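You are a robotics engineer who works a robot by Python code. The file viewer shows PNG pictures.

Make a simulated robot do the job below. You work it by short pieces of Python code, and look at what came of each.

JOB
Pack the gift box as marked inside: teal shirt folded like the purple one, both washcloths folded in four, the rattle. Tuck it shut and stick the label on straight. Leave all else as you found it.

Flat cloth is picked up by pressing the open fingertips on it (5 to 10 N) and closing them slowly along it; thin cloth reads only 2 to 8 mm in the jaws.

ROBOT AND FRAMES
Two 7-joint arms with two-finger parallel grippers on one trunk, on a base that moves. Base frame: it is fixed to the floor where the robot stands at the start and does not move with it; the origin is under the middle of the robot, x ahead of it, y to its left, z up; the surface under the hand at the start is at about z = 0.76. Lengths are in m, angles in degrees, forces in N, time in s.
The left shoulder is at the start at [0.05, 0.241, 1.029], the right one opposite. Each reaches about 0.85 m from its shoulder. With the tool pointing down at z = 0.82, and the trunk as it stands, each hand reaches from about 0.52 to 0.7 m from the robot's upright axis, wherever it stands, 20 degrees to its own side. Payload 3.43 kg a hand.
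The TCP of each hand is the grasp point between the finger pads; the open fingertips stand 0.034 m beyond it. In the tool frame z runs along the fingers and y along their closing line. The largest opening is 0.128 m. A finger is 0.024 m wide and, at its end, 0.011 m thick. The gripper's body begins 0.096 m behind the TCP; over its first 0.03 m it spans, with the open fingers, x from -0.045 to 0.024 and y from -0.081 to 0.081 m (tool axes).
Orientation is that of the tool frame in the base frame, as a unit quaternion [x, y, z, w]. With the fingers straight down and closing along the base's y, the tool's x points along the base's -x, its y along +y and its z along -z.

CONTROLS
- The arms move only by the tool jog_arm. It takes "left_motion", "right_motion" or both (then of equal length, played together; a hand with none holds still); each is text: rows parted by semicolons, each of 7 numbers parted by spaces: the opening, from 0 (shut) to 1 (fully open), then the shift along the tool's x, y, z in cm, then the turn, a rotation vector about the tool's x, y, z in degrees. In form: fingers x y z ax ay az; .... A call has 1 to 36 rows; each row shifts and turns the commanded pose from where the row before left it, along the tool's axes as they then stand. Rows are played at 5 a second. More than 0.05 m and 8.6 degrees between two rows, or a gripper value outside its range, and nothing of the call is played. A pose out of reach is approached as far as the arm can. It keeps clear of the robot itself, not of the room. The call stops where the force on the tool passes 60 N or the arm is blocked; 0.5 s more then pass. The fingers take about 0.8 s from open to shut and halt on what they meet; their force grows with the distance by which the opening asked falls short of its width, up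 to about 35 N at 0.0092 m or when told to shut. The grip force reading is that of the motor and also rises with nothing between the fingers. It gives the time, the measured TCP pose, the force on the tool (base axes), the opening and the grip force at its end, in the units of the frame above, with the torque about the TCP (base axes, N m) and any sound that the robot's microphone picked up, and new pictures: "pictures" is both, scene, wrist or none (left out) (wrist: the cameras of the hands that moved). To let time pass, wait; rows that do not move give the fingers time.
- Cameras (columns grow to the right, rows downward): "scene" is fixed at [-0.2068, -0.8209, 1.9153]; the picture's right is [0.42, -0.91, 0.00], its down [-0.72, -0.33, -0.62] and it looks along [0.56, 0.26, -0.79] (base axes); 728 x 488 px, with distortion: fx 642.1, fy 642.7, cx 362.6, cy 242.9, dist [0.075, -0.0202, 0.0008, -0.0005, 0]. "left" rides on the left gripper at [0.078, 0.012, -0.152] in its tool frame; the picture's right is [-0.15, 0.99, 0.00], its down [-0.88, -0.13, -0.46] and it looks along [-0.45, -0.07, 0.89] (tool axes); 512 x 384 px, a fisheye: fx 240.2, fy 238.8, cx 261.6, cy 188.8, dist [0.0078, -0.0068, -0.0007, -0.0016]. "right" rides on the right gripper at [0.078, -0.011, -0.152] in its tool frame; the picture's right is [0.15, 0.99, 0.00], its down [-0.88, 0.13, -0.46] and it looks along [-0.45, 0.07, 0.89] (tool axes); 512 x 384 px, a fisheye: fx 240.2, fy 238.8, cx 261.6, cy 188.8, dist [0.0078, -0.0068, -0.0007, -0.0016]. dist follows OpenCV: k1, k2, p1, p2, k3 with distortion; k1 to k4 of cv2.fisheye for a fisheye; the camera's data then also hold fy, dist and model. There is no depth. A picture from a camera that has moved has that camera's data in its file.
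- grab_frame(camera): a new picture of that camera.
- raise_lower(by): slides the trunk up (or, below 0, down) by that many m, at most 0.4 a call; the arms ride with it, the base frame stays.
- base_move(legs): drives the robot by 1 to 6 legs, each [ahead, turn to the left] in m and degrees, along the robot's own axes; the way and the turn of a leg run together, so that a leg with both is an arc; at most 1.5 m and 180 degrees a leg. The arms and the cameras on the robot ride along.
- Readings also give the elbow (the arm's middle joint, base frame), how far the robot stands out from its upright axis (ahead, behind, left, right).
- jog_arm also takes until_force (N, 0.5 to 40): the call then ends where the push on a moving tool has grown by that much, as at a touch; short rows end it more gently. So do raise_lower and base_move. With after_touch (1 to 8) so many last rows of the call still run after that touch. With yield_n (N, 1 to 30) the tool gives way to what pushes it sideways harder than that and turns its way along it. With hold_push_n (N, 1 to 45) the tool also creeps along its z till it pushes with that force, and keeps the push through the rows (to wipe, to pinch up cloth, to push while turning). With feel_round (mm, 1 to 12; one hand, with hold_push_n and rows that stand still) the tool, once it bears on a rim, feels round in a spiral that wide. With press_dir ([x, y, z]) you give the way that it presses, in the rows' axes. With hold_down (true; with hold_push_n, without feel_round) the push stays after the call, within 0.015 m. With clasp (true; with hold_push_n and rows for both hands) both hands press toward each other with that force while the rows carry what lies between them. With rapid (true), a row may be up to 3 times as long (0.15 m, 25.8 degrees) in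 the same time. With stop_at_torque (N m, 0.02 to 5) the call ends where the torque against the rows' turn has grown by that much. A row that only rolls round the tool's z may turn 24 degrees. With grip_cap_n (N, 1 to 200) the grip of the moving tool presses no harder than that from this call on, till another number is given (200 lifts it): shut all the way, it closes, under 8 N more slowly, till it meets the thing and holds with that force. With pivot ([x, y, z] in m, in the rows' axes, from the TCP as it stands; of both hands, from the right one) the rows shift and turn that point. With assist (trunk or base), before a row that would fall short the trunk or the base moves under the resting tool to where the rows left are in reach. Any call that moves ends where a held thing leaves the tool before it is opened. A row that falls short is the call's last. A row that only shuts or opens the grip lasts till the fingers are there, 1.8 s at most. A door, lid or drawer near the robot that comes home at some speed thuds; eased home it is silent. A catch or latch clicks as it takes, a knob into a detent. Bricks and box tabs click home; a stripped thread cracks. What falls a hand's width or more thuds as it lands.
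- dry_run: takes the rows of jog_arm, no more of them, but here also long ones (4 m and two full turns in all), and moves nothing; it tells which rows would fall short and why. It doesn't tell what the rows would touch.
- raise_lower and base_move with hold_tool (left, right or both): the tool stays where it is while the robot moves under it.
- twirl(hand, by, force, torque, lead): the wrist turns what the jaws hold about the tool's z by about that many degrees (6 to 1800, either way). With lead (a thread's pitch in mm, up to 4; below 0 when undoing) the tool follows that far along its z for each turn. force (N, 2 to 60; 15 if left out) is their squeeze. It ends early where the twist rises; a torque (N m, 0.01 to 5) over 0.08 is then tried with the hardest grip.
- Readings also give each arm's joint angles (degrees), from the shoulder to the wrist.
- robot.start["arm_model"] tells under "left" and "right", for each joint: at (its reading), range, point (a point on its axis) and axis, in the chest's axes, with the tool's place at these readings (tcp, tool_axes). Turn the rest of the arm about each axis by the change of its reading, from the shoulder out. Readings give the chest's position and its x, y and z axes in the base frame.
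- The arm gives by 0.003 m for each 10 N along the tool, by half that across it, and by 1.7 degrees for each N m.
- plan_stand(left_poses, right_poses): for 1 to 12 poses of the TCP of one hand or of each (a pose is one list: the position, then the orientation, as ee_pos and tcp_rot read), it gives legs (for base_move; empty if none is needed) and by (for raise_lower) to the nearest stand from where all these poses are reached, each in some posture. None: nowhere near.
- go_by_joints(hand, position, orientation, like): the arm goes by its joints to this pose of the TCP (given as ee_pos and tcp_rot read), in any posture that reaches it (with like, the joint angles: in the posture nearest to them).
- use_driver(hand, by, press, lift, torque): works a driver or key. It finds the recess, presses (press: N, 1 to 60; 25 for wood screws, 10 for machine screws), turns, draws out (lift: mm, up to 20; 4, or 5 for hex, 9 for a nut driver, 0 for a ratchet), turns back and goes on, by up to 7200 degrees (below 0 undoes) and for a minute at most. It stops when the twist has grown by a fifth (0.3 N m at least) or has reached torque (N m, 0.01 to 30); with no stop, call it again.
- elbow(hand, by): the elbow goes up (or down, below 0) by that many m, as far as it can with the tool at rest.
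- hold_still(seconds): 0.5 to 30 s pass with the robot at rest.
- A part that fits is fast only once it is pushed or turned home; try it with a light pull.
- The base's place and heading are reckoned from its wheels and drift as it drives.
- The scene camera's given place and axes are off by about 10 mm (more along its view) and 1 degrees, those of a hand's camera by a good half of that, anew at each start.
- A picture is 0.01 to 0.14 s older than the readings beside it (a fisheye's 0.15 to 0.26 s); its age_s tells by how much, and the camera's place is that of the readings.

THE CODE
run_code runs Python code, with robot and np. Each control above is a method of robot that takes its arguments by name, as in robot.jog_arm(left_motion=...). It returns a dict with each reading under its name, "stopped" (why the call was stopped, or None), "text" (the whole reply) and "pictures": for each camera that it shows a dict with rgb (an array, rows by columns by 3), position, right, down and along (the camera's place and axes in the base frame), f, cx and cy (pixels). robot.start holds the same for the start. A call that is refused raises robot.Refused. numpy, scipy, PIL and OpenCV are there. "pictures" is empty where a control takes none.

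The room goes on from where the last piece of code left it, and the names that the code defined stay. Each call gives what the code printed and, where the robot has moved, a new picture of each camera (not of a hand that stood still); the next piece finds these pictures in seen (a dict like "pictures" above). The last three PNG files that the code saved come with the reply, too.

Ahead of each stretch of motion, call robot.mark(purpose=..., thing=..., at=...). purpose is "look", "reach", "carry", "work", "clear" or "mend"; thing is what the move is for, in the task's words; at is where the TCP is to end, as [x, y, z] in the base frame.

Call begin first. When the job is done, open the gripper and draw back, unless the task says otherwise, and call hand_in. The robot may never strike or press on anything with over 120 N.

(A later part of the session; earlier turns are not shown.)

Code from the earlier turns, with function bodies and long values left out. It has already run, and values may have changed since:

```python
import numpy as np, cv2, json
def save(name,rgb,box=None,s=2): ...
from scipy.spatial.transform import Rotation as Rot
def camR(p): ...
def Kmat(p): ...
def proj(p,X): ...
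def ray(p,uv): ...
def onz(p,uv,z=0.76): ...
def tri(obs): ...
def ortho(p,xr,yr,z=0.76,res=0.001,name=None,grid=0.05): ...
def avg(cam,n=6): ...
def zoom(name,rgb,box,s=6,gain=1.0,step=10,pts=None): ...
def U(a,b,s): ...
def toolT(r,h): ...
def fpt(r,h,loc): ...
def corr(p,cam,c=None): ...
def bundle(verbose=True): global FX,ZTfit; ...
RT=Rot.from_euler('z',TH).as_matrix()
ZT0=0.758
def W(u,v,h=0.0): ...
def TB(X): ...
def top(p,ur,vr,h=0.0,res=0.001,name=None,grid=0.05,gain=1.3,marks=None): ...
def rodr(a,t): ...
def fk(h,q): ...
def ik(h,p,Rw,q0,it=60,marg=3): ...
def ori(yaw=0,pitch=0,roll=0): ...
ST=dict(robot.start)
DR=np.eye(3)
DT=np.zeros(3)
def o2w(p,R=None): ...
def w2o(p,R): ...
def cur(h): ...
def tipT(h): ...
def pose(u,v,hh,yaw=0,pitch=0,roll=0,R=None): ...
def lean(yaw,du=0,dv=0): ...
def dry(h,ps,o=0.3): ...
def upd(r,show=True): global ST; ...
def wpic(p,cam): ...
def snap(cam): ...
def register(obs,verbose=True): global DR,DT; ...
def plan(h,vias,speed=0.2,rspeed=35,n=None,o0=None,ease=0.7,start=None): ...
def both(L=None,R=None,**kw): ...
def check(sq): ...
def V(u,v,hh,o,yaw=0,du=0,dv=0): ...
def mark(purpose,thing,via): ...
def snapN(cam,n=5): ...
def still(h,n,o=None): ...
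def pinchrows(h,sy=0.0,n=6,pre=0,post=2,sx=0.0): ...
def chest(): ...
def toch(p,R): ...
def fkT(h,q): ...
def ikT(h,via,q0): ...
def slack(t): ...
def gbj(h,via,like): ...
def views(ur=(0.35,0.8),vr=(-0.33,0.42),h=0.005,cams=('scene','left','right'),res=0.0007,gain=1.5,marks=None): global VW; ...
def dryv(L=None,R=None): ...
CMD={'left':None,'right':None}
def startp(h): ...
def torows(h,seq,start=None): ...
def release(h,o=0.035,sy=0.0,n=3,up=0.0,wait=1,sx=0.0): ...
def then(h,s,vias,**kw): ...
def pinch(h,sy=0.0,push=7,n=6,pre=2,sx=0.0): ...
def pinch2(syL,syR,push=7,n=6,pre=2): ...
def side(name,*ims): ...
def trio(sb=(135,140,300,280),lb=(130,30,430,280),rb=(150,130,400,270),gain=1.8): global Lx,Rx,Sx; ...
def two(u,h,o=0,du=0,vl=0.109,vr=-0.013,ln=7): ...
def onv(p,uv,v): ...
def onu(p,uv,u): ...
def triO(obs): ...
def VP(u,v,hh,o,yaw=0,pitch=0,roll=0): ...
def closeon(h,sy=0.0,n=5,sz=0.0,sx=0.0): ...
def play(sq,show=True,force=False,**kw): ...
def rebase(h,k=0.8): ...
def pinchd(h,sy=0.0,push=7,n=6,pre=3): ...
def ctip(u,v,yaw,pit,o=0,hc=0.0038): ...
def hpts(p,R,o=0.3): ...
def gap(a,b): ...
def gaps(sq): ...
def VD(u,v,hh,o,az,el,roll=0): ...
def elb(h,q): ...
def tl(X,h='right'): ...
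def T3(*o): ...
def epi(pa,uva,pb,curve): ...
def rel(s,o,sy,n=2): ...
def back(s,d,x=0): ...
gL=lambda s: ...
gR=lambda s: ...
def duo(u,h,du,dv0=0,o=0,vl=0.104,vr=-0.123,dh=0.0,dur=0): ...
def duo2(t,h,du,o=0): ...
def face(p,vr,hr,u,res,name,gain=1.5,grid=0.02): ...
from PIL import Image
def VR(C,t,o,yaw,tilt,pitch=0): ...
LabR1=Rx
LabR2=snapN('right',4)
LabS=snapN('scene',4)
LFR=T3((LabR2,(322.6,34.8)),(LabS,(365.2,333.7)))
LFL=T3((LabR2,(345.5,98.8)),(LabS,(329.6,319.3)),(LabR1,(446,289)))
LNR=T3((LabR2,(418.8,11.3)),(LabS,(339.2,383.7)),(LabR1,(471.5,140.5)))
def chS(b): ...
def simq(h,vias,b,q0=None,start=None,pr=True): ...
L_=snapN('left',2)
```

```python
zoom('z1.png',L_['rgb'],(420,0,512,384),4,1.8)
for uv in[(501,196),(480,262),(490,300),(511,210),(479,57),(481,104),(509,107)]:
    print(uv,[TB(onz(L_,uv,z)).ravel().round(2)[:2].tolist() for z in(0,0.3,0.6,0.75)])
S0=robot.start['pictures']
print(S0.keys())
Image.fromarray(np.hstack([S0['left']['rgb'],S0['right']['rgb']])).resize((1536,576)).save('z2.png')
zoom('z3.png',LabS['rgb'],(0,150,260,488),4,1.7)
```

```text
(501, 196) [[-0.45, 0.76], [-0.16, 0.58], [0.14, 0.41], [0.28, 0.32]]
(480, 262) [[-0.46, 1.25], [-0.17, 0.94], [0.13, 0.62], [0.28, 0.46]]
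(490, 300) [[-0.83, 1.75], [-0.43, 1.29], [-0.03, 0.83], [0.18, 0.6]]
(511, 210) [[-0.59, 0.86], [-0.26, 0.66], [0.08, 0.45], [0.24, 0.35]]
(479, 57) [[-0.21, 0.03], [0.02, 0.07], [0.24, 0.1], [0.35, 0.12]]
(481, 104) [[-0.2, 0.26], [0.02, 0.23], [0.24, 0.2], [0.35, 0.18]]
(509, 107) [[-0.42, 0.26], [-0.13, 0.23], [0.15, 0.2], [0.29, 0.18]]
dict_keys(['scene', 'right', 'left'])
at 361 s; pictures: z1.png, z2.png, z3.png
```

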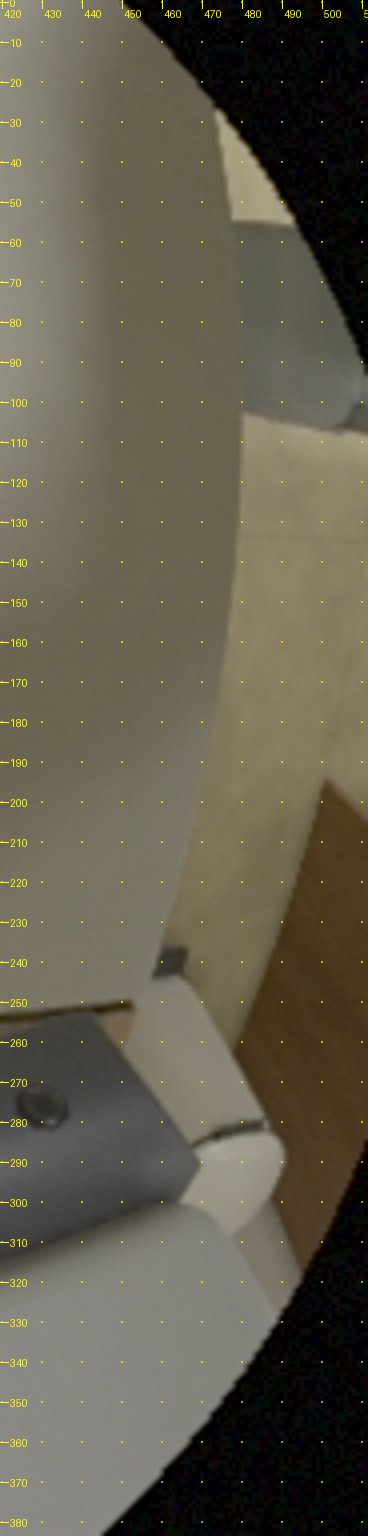

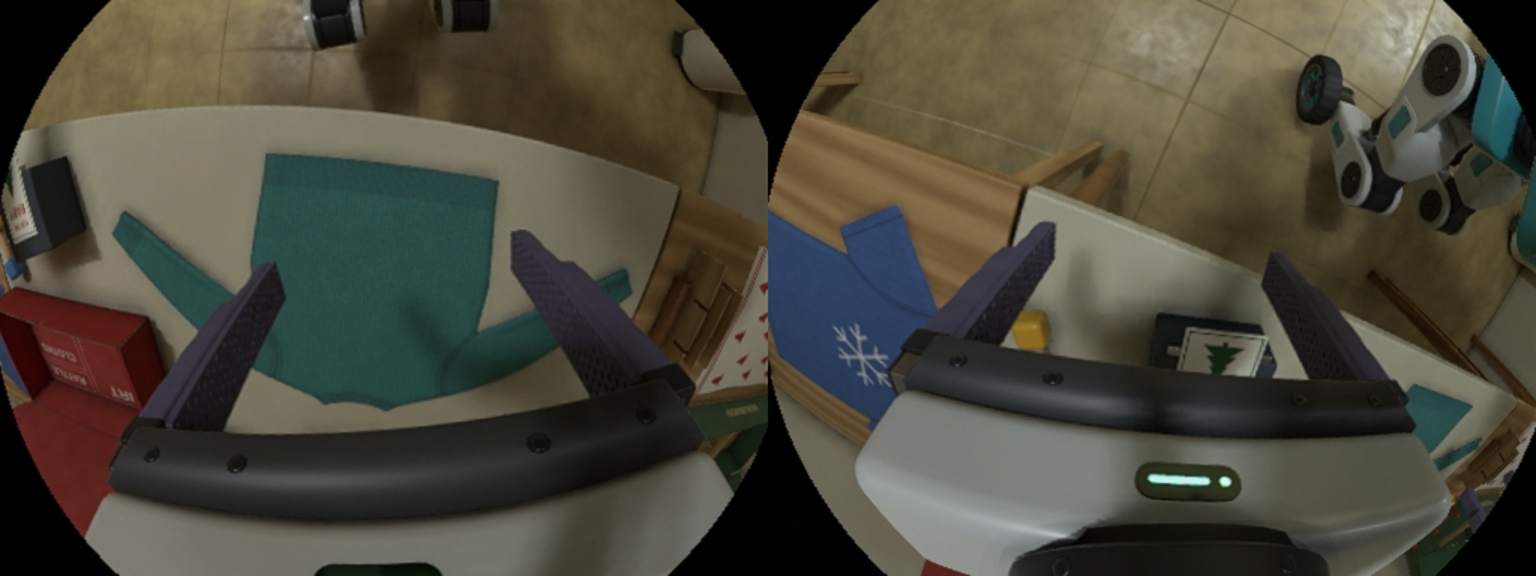

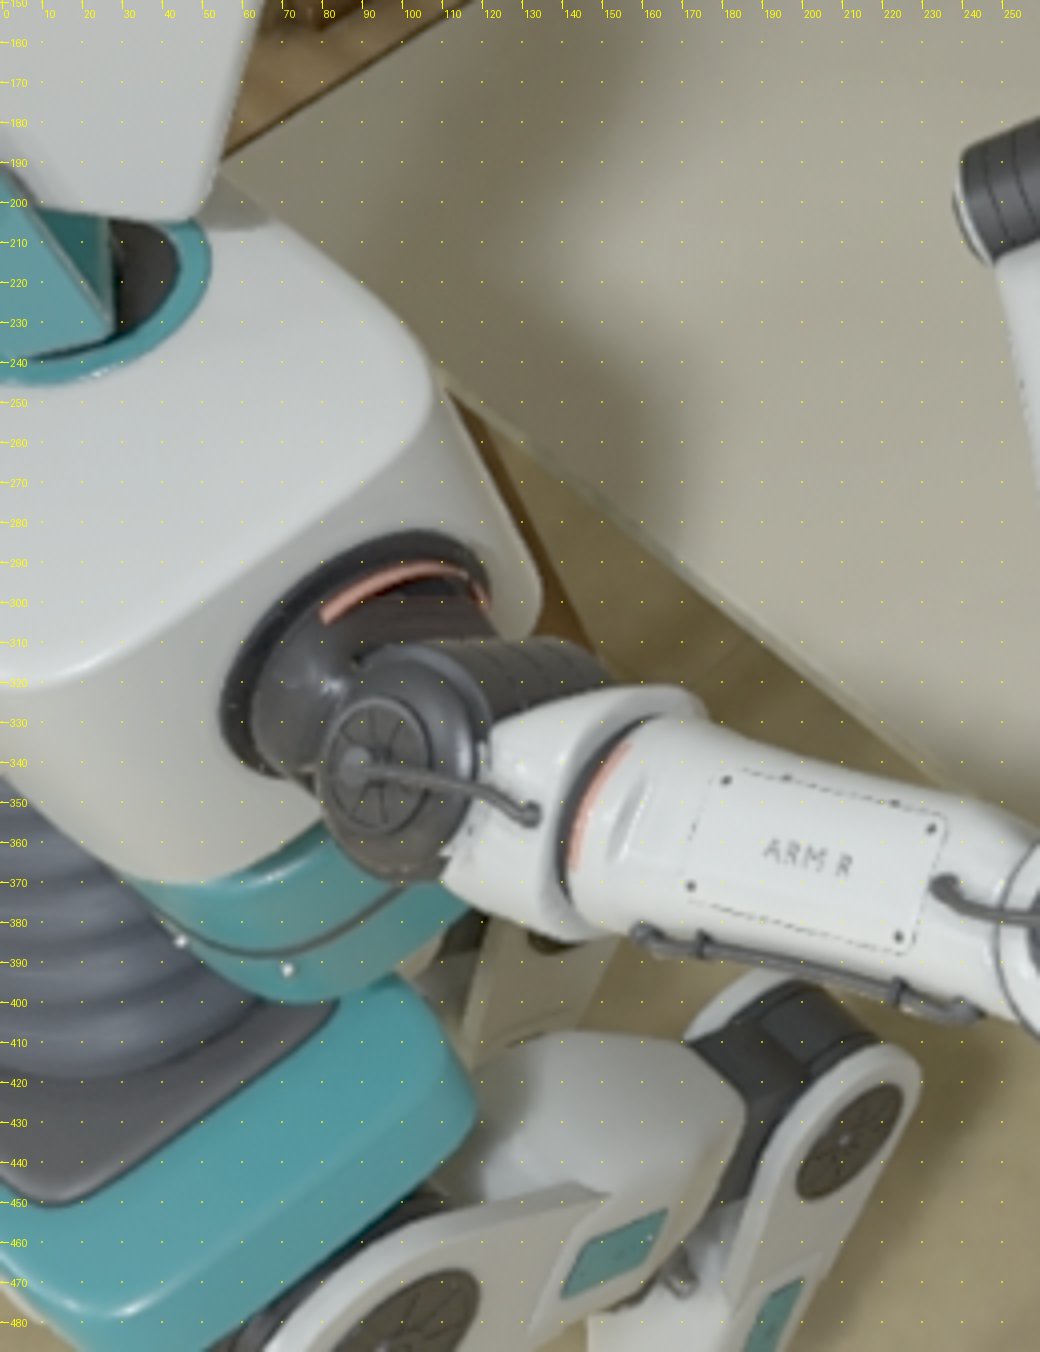

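```python
mark('carry','rattle',VR((0.57,-0.665,0.17),0.0085,0,75,25))
r=upd(robot.base_move(legs=[[-0.10,-85],[0.36,0],[0.079,85.3]]))
CMD['left']=CMD['right']=None
print(r['text'][-600:])
rawR=robot.grab_frame(camera='right')['pictures']['right']; rawL=robot.grab_frame(camera='left')['pictures']['left']
print(TB(DR@np.array(ST['chest position'])+DT), np.degrees(np.arctan2(*((DR@np.array(ST['chest axes'])[0])@RT)[1::-1])))
print(FX)
```

```text
t 371.1 stopped None
  left tip [ 0.6328 -0.1356  0.1216] open 0.029 grip 0.1 F [-0.4, 0.6, -0.7] q [116.1, 46.4, -102.7, 102.6, -81.1, 82.2, -36.4]
  right tip [ 0.5524 -0.6771  0.1635] open 0.0147 grip 32.2 F [0.3, 1.1, -0.6] q [132.0, 72.2, -106.9, 125.0, 90.7, -91.9, -24.6]
0.3981, 0.0063, 1.1214]
right_ee_pos: [0.3428, -0.7915, 0.9524]
right_tcp_rot: [-0.484, 0.848, -0.187, 0.106]
right_wrist_force: [0.3, 1.1, -0.6]
right_wrist_torque: [0.03, 0.02, 0.02]
right_opening: 0.0147
right_grasp_force: 32.2
right_joint angles: [132.0, 72.2, -106.9, 125.0, 90.7, -91.9, -24.6]
right_elbow: [0.0151, -0.9046, 1.0963]
trunk travel left (down, up): [-0.196, 0.205]
robot x, y, heading: [0.0248, -0.3563, -15.7]
stands out: [0.543, 0.28, 0.519, 0.596]
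chest position: [0.0278, -0.3562, 1.0243]
chest axes: [[0.9617, -0.2743, -0.0001], [0.2743, 0.9617, -0.0001], [0.0001, 0.0, 1.0]]
[[ 0.12061662 -0.33564738  0.2663    ]] -0.7359367831472139
{'hemL': array([0.4376682 , 0.05354286, 0.76161275]), 'hemR': array([ 0.37497988, -0.1762473 ,  0.76081116]), 'colL': array([ 0.74366155, -0.10552789,  0.76078775]), 'colR': array([ 0.72078757, -0.19268357,  0.7606754 ]), 'cufR1': array([ 0.3938373 , -0.38447045,  0.76086592]), 'cufR2': array([ 0.41687944, -0.41903984,  0.76126987]), 'cufL1': array([0.55901334, 0.22650702, 0.76095828]), 'pitL': array([0.62109756, 0.02428332, 0.76121012]), 'tabR': array([ 0.17524442, -0.73197194,  0.75829185]), 'tabL': array([0.45565189, 0.30468201, 0.75785003]), 'boxFLb': array([ 0.54580443, -0.41640232,  0.75925957]), 'boxFRb': array([ 0.45218245, -0.77004714,  0.75822168]), 'boxFLt': array([ 0.54648372, -0.41538827,  0.8362612 ]), 'boxBRt': array([ 0.66608947, -0.81924675,  0.83823942]), 'markT': array([ 0.69963201, -0.65886447,  0.76231617]), 'labFR': array([ 0.37259331, -0.56842624,  0.83253642]), 'dispFR': array([ 0.40046304, -0.58801678,  0.82563608]), 'dispFL': array([ 0.40008711, -0.47194734,  0.82960841])}
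at 371 s; pictures: scene, right, left
```

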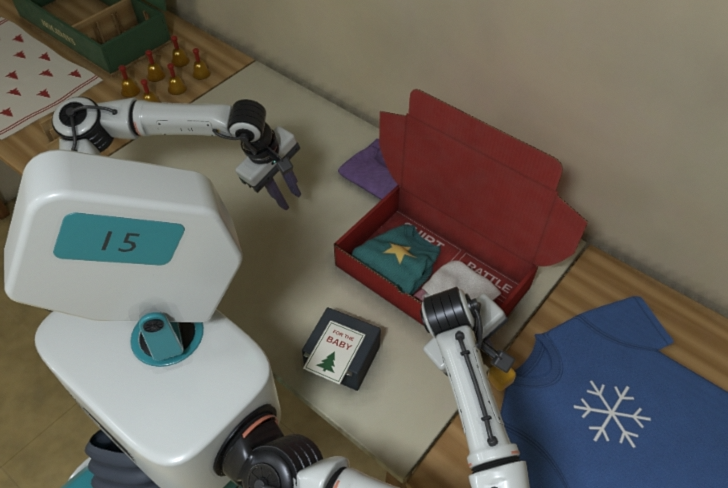

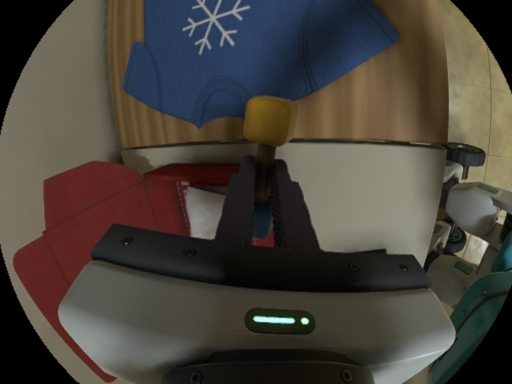

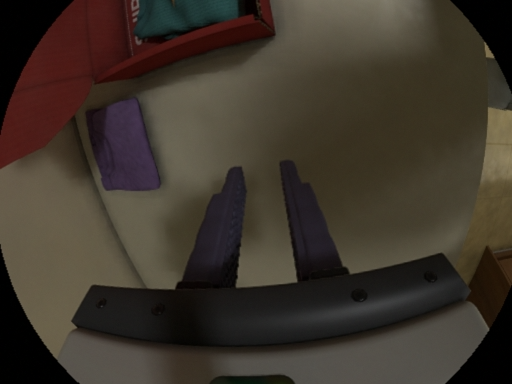

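```python
def rawN(cam,n=4):
    ps=[robot.grab_frame(camera=cam)['pictures'][cam] for i in range(n)]
    p=dict(ps[-1]); p['rgb']=np.clip(np.mean([q['rgb'].astype(float) for q in ps],0)+.5,0,255).astype(np.uint8); return p
rawR=rawN('right'); rawL=rawN('left')
ks=['tabR','boxFLb','boxFRb','boxFLt','boxBRt']
for nm,p,c in(('R',rawR,'right'),('L',rawL,'left')):
    print(nm,{k:proj(wpic(p,c),FX[k])[0].round(1).tolist() for k in ks})
zoom('z1.png',rawL['rgb'],(70,0,300,200),5,2.0,pts=[proj(wpic(rawL,'left'),FX[k])[0] for k in ks])
zoom('z2.png',rawR['rgb'],(0,120,260,300),5,2.0,pts=[proj(wpic(rawR,'right'),FX[k])[0] for k in ks])
zoom('z3.png',rawR['rgb'],(330,110,490,280),6,1.6,pts=[proj(wpic(rawR,'right'),FX[k])[0] for k in ks])
```

```text
R {'tabR': [438.9, 153.8], 'boxFLb': [276.5, 315.2], 'boxFRb': [260.9, 168.7], 'boxFLt': [263.3, 339.4], 'boxBRt': [141.7, 183.1]}
L {'tabR': [240461.6, -129.6], 'boxFLb': [268.3, 42.4], 'boxFRb': [227.6, -126.7], 'boxFLt': [248.9, 32.2], 'boxBRt': [91.1, -82.1]}
at 371 s; pictures: z1.png, z2.png, z3.png
```

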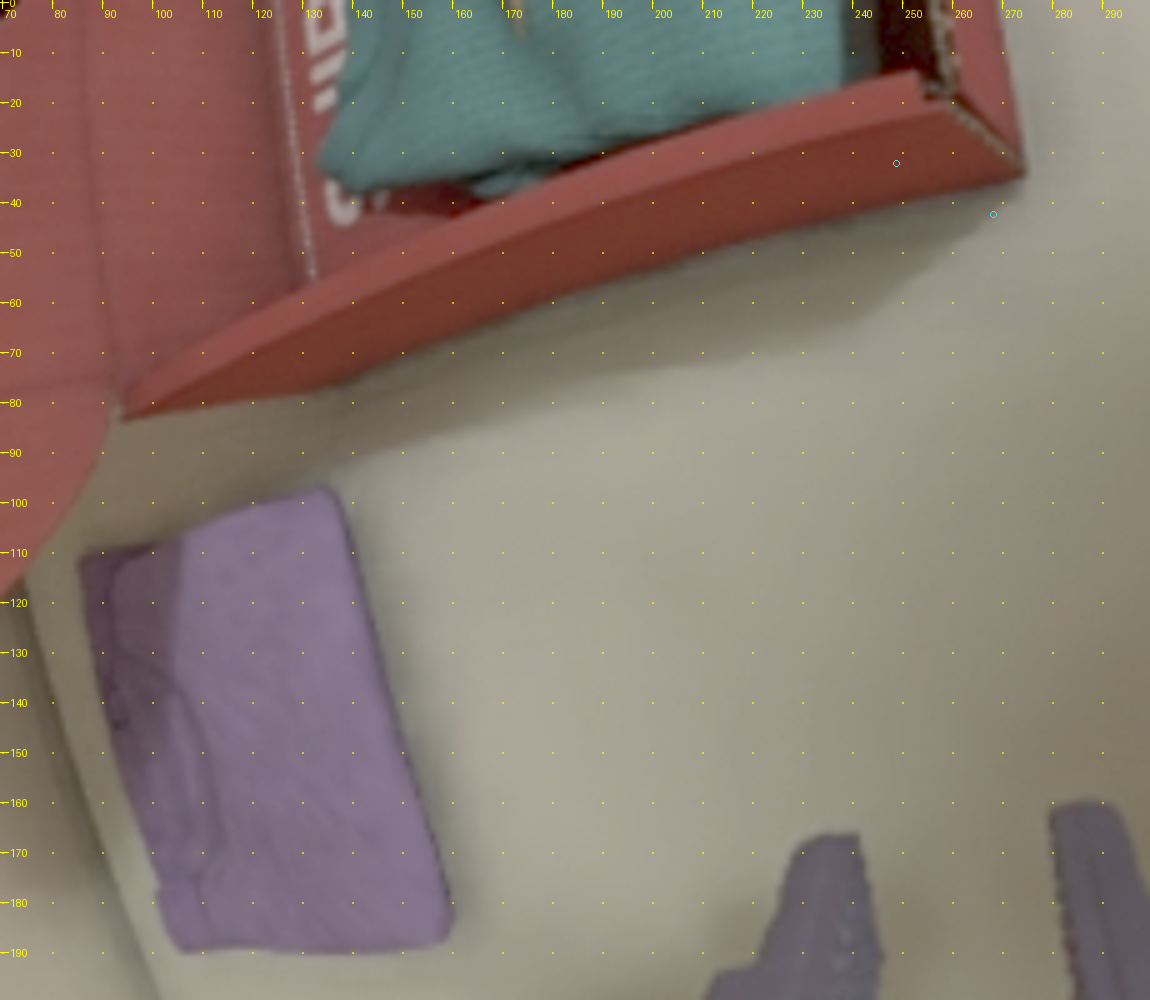

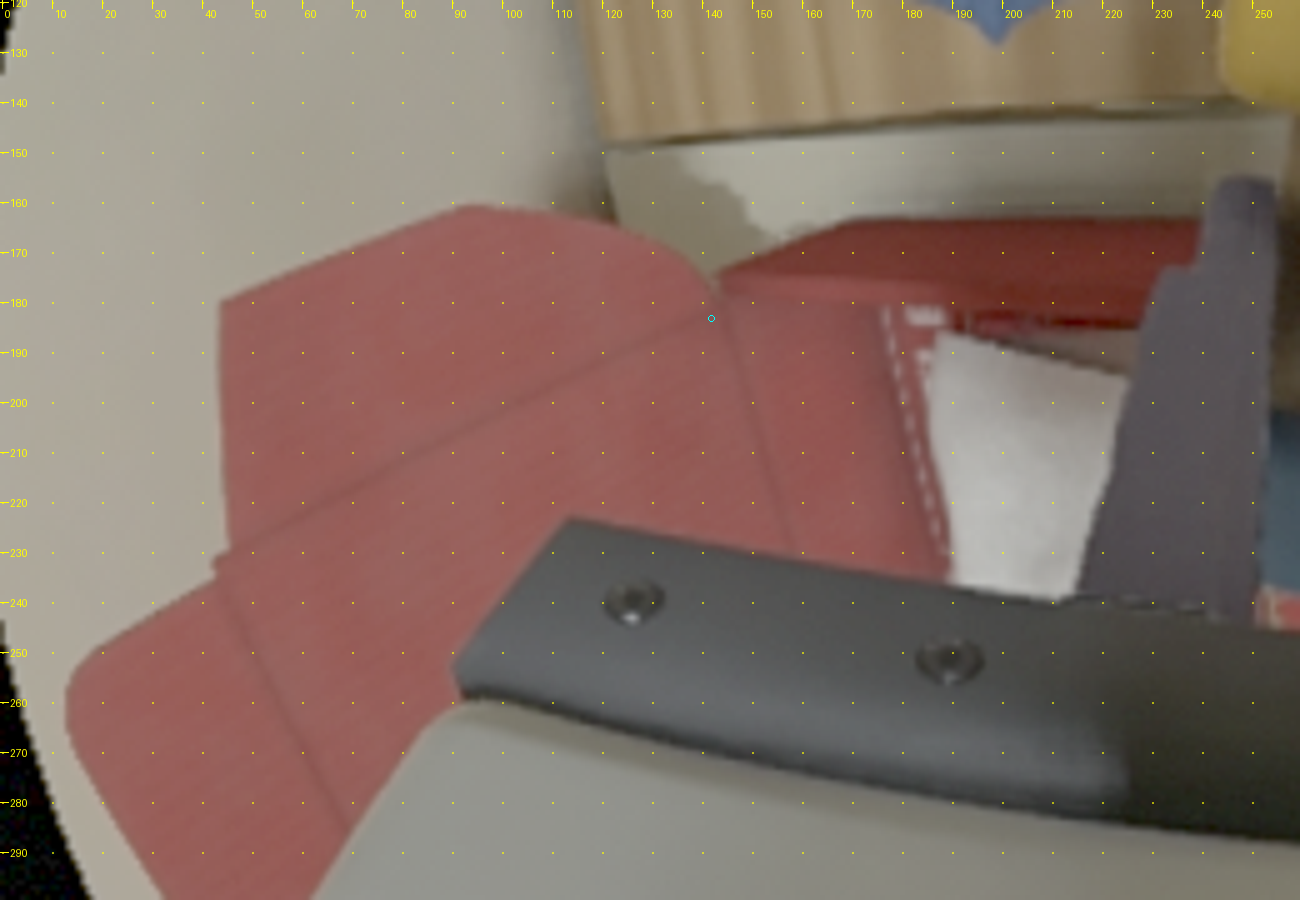

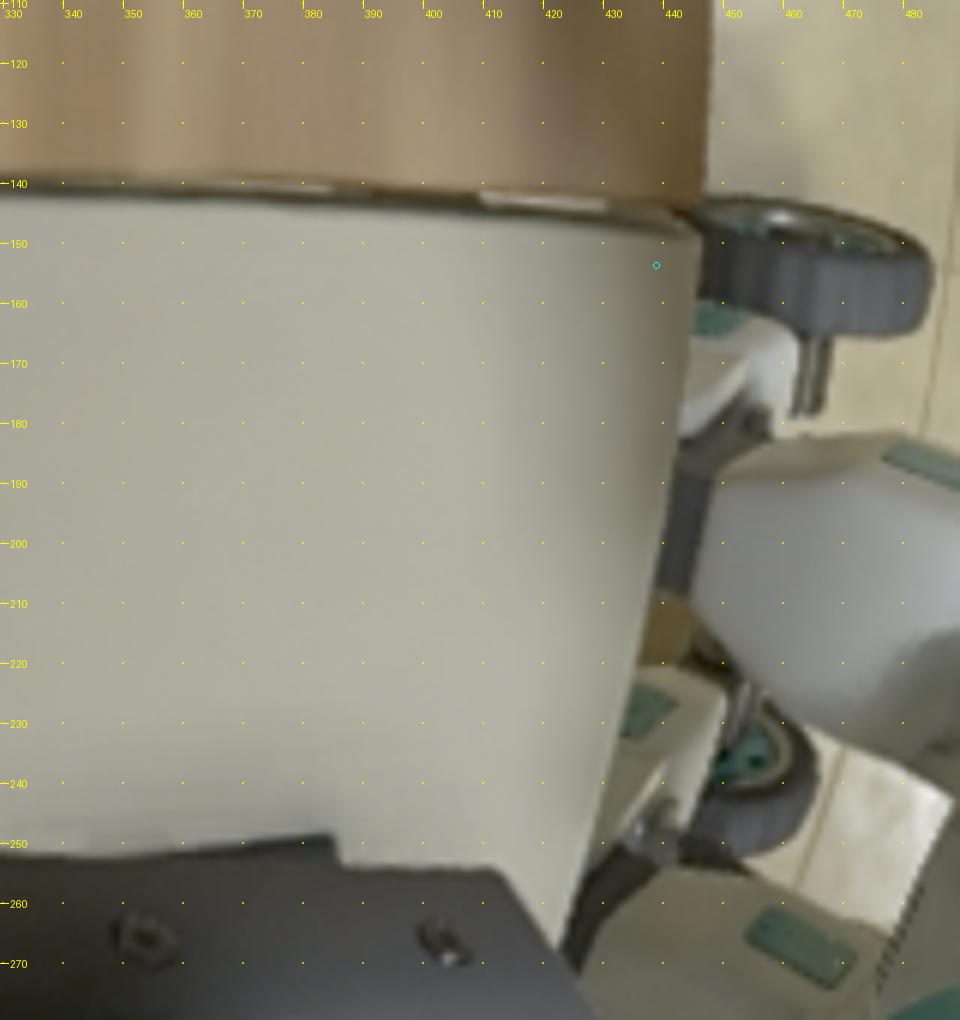

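```python
register([(rawL,'left',FX['boxFLb'],(274.5,34.3)),(rawL,'left',FX['boxFLt'],(259,20.5)),(rawR,'right',FX['tabR'],(446,148.5)),(rawR,'right',FX['boxBRt'],(143,176.5))])
print(TB(DR@np.array(ST['chest position'])+DT), np.degrees(np.arctan2(*((DR@np.array(ST['chest axes'])[0])@RT)[1::-1])))
Sx=snapN('scene',5); Rx=wpic(rawR,'right'); Lx=wpic(rawL,'left')
zoom('z1.png',Sx['rgb'],(480,130,610,290),7,1.6)
zoom('z2.png',Sx['rgb'],(320,80,460,280),6,1.6)
face(Rx,(-0.72,-0.44),(0,0.39),0.856,0.0004,'o1.png')
```

```text
shift mm [13.6  5.5] deg 0.4 res [ 0.6 -0.7 -1.2 -0.3  0.5 -0.   0.8  1.8]
[[ 0.1307765  -0.32802964  0.2663    ]] -0.5213980365018592
at 371 s; pictures: z1.png, z2.png, o1.png
```

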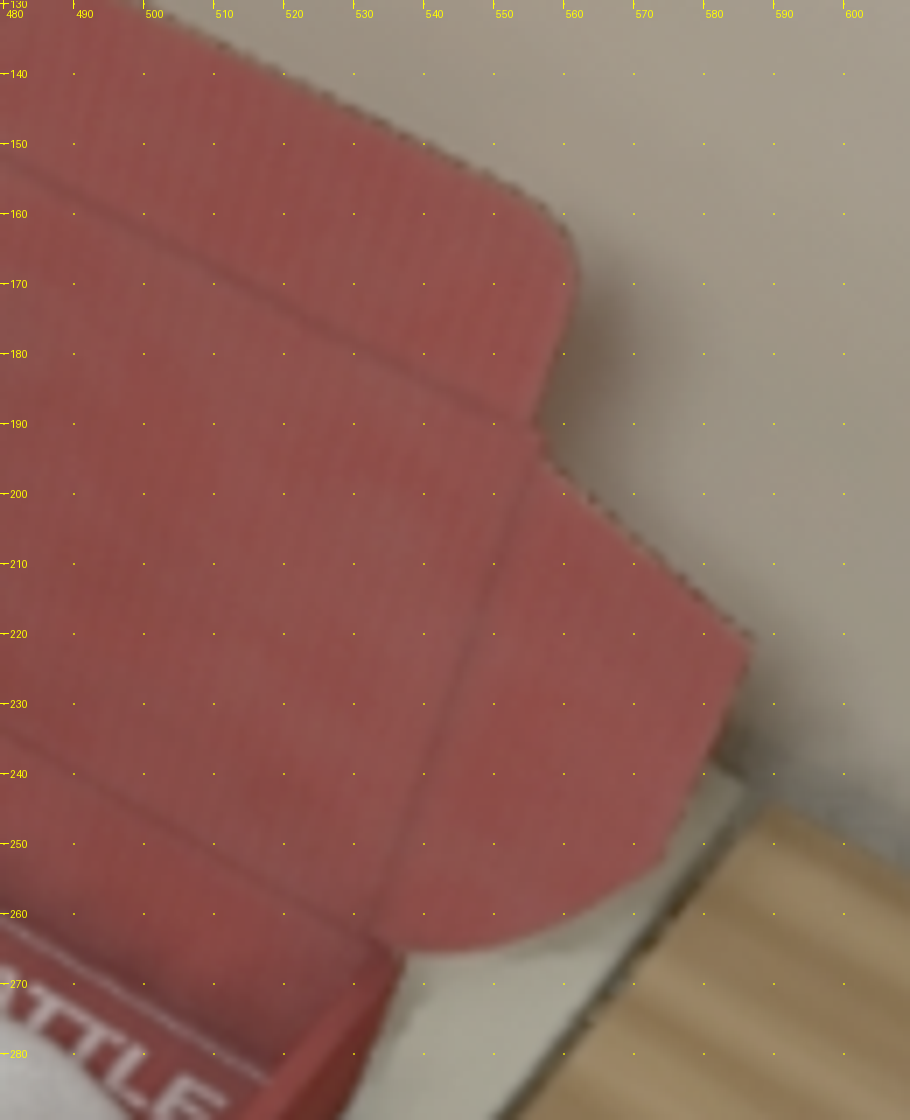

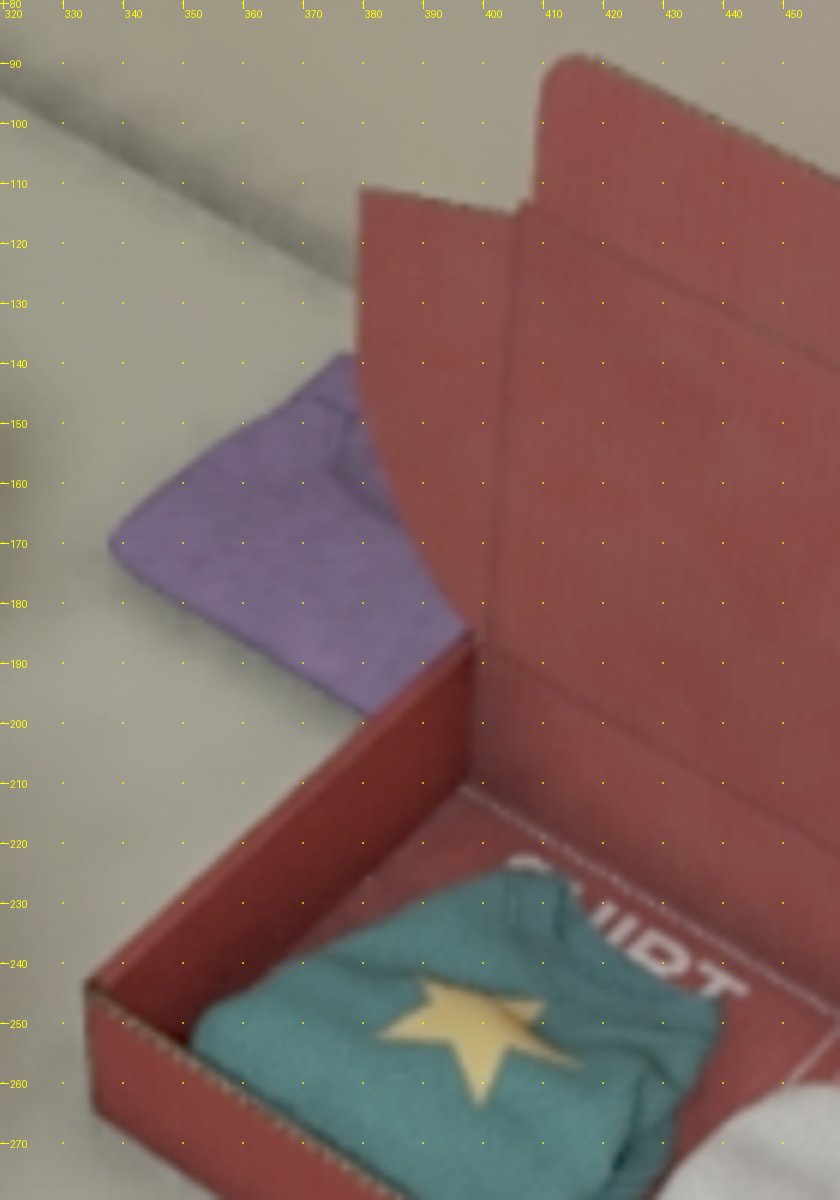

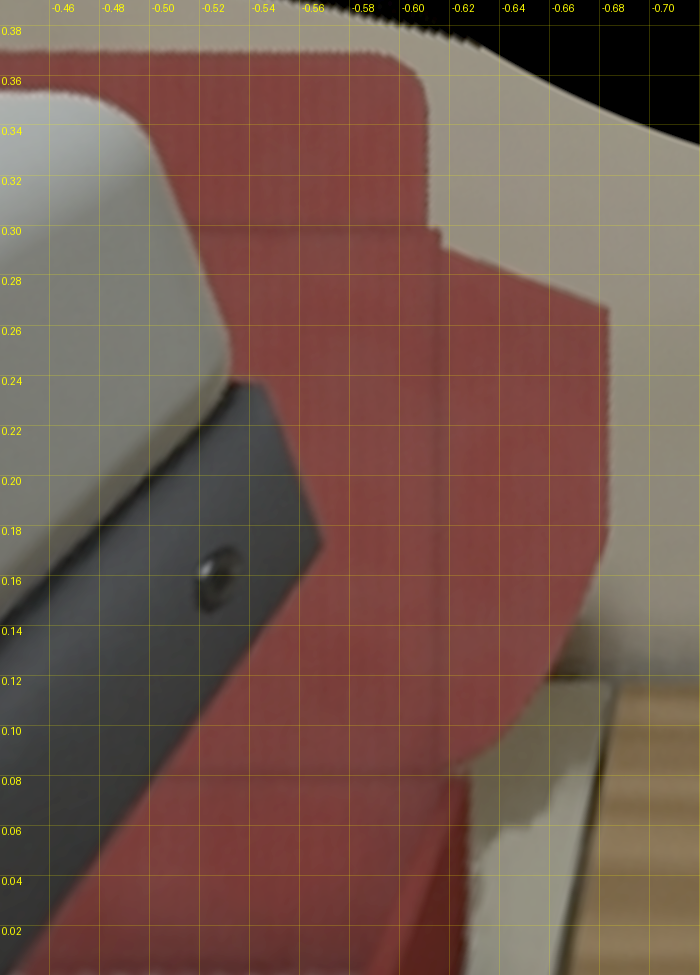

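```python
tgt=VR((0.834,-0.538,0.0225),0.007,0,90,28)
s=plan('right',[VR((0.74,-0.56,0.14),0.007,0,88,28),VR((0.815,-0.538,0.105),0.007,0,90,28),VR((0.829,-0.538,0.068),0.007,0,90,28)],speed=0.2)
mark('carry','rattle',tgt)
r=play({'right':s})
Sx=snapN('scene',3); Rx=snapN('right',3)
zoom('z1.png',Sx['rgb'],(380,170,580,370),5,1.5)
top(Rx,(0.74,0.88),(-0.66,-0.44),0.005,0.0002,'o1.png',grid=0.02,gain=1.8)
```

```text
t 373.6 stopped None {}
   right tip [ 0.8329 -0.5378  0.0614] open 0.0147 F [ 0.5 -0.7 -0.7] err mm [ 0.5  0.2 -0.5] deg 0.35 rows 10 q [104.0, 28.0, -108.0, 68.0, 87.0, -62.0, -48.0]
at 374 s; pictures: scene, right, z1.png, o1.png
```

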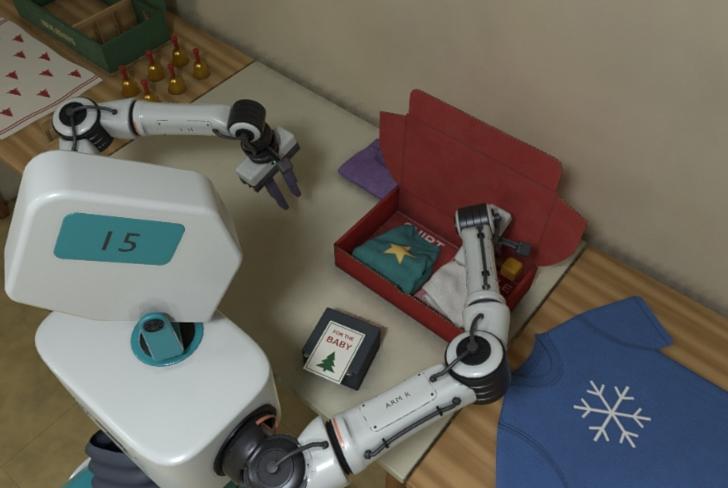

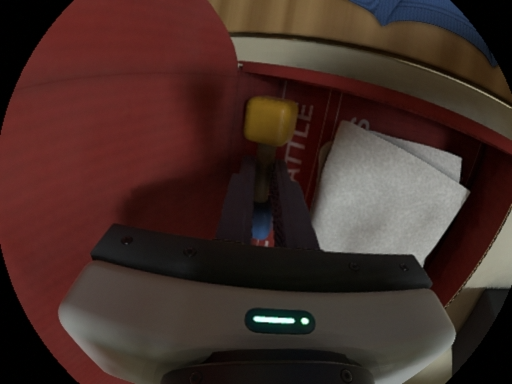

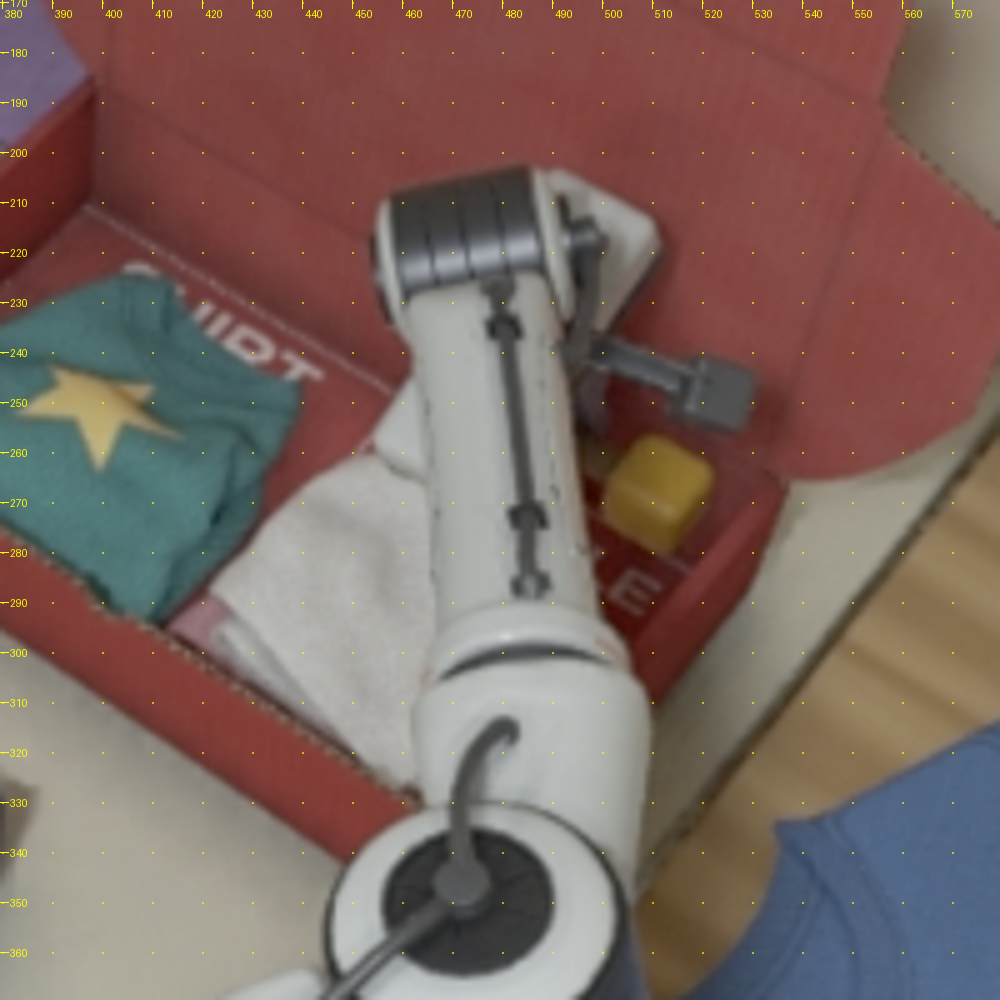

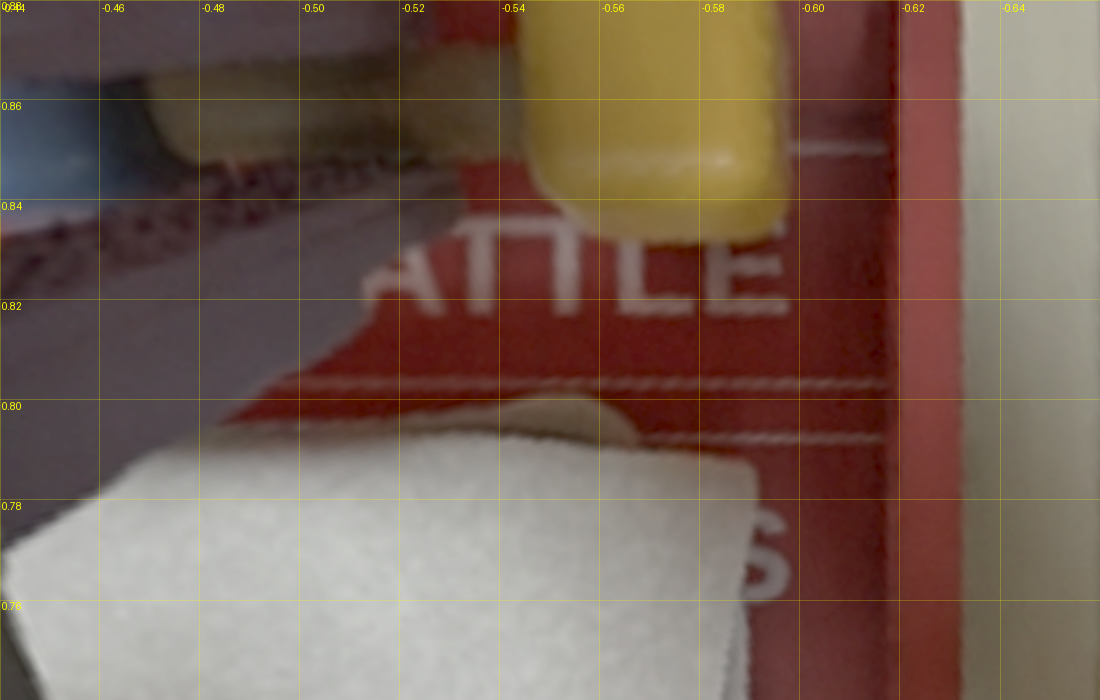

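```python
tgt=VR((0.832,-0.538,0.021),0.007,0,90,28)
s=plan('right',[VR((0.832,-0.538,0.045),0.007,0,90,28),tgt],speed=0.05,ease=0)
r=play({'right':s},until_force=3.5)
Sx=snapN('scene',3); Rx=snapN('right',3)
zoom('z1.png',Sx['rgb'],(380,170,580,370),5,1.5)
zoom('z2.png',Rx['rgb'],(130,30,430,280),4,2.0)
```

```text
t 376.3 stopped stopped in row 5 (right hand): the force on the tool changed by as much as was asked; the commanded pose now lies on the row's line, as far along as the tool got {'stopped in row 5 (right hand)': "the force on the tool changed by as much as was asked; the commanded pose now lies on the row's line, as far along as the tool got"}
   right tip [ 0.836  -0.5386  0.0179] open 0.0147 F [ 0.9 -0.5  0.4] err mm [ 0.6 -0.5  3. ] deg 0.37 rows 5 q [99.0, 28.0, -109.0, 67.0, 84.0, -58.0, -46.0]
at 376 s; pictures: scene, right, z1.png, z2.png
```

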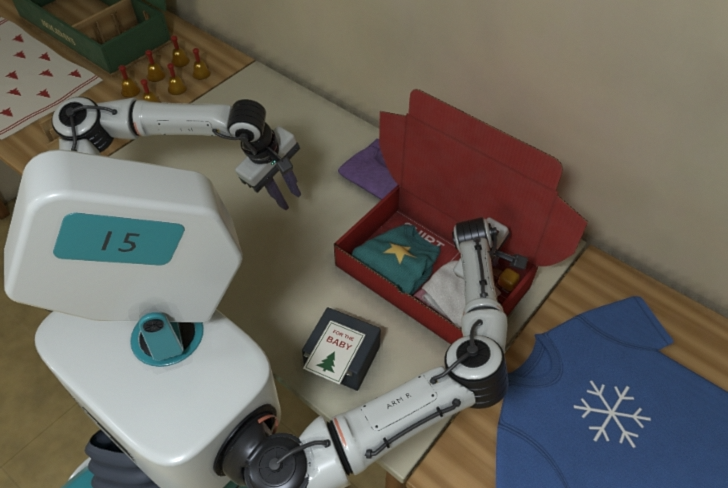

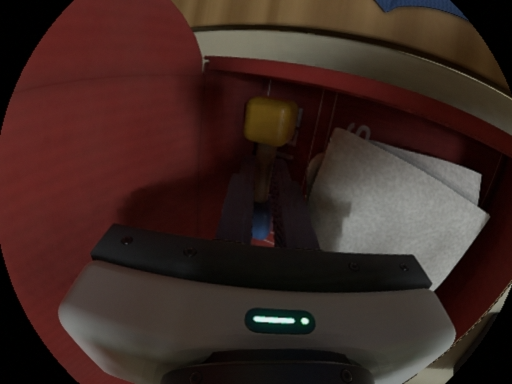

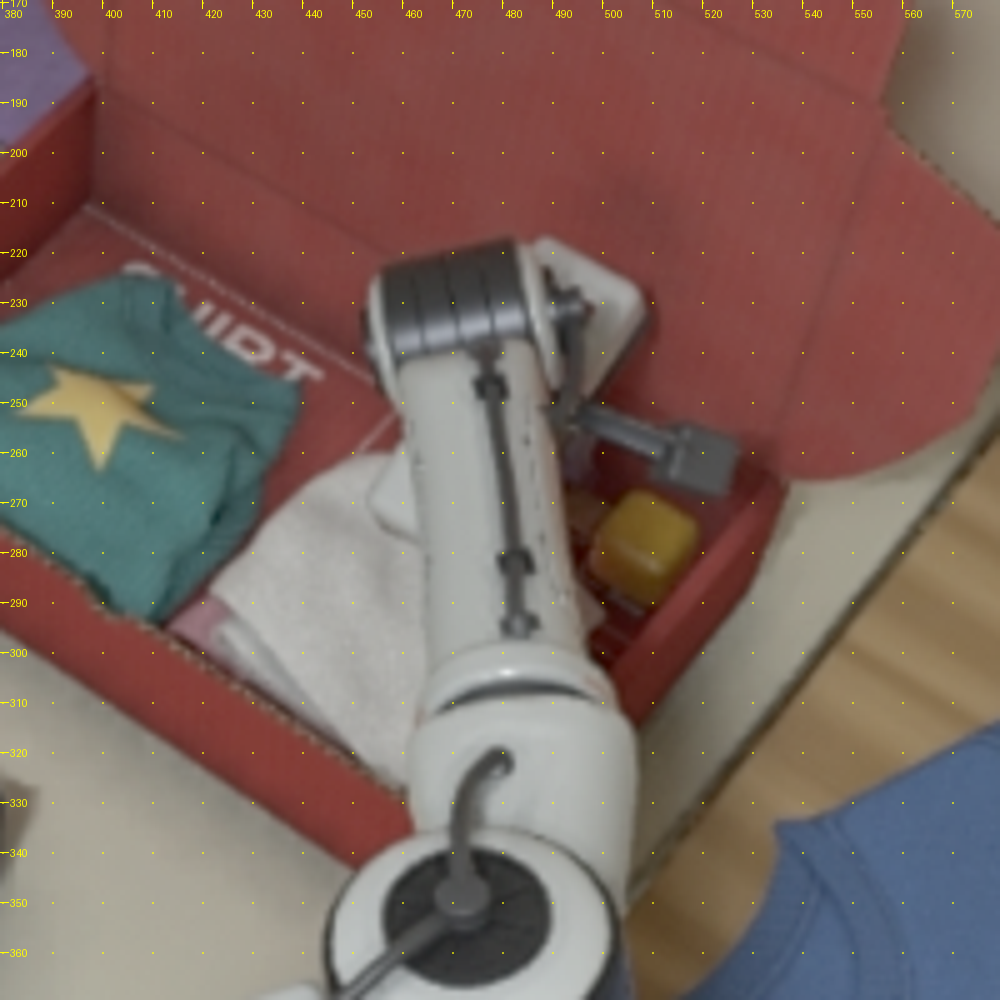

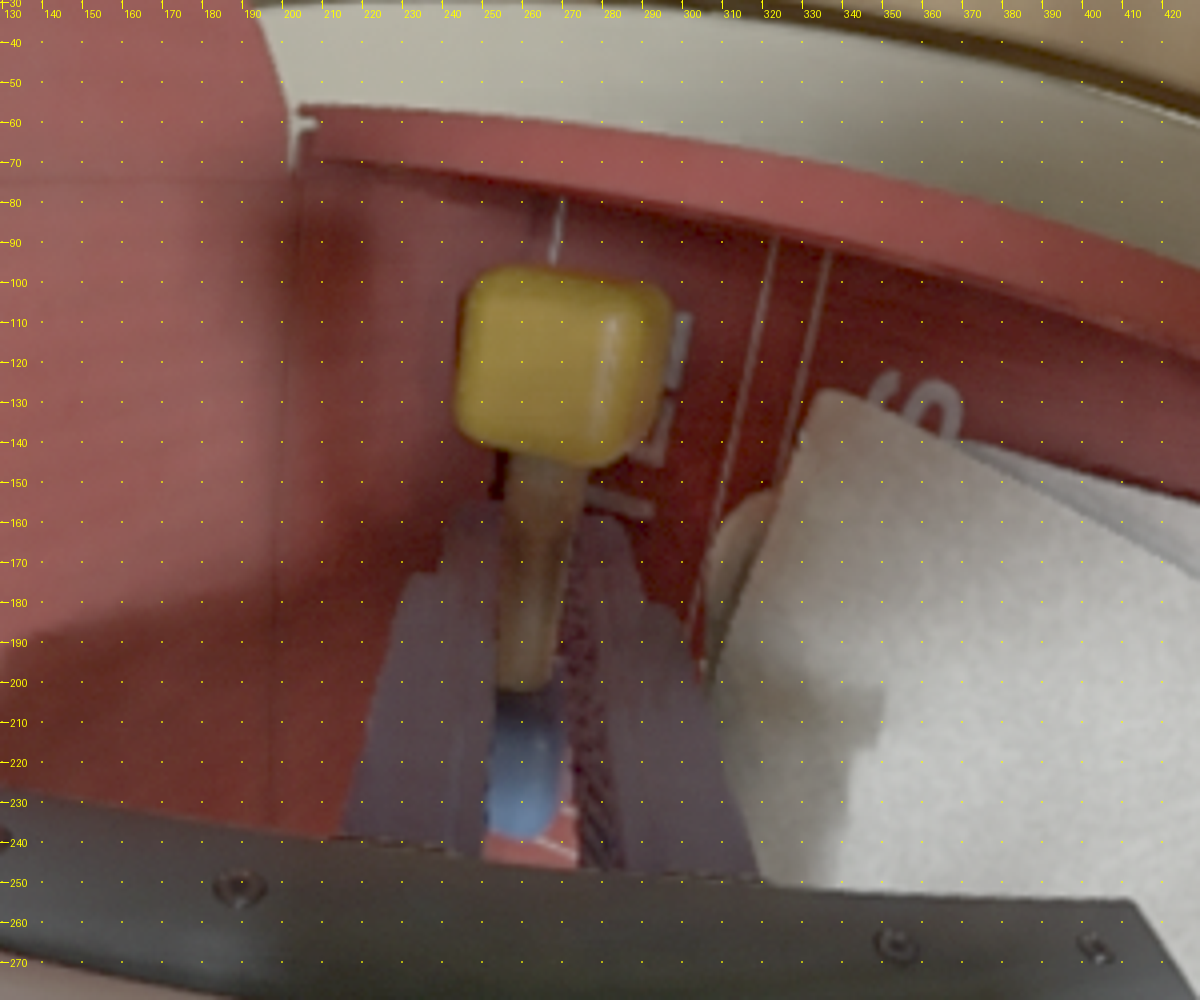

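```python
HG=np.array([0.857,0.079]); LL=0.219; TH=0.003
def TK(beta,du,phi=90,v=-0.47,r=0.028,slack=0.002,bk=0.0,o=None):
    "fork on the tuck flap; beta: bend from coplanar; du: lean of the fingers"
    ph=np.radians(phi); cr=HG+LL*np.array([-np.cos(ph),np.sin(ph)])
    b=np.radians(beta+90-phi); a=np.radians(du)
    f=np.array([-np.sin(b),np.cos(b)]); m=np.array([-np.cos(b),-np.sin(b)]); d=np.array([np.sin(a),-np.cos(a)]); c=np.array([np.cos(a),np.sin(a)])
    need=(0.072-r)*np.sin(max(a-b,0))+TH
    oo=need+slack if o is None else o
    tip=cr+r*f+TH/2*m+(need/2 if o is None else oo/2-slack/2)*c-bk*d
    return V(tip[0],v,tip[1],oo,90,du)
p,R=cur('right'); s=[(p,R,0.0147/0.128)]
s=rel(s,0.025,0.0,2)[1:-1]
pre=TK(0,45,slack=0.012,bk=0.045)
s=then('right',s,[back(s,0.018),V(0.812,-0.537,0.075,0.025,90,28),V(0.785,-0.50,0.24,0.035,90,38),V(0.80,-0.475,0.365,0.044,90,45),pre],speed=0.22)
print(len(s),TB(pre[0]+0.034*pre[1][:,2]),pre[2]*0.128)
robot.mark(purpose='clear',thing='rattle',at=[round(float(x),4) for x in w2o(pre[0],pre[1])[0]])
r=play({'right':s})
Sx=snapN('scene',4); Rx=snapN('right',3)
zoom('z1.png',Sx['rgb'],(320,80,600,370),4,1.5)
zoom('z2.png',Rx['rgb'],(100,0,460,280),3,1.6)
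```

```text
15 [[ 0.83574086 -0.47        0.36988047]] 0.04611269837220809
t 380.4 stopped None {}
   right tip [ 0.8362 -0.472   0.3694] open 0.0467 F [ 0.9 -0.6 -0.3] err mm [ 0.7 -2.1 -0.2] deg 0.58 rows 15 q [125.0, 16.0, -97.0, 54.0, 89.0, -77.0, -52.0]
at 380 s; pictures: scene, right, z1.png, z2.png
```

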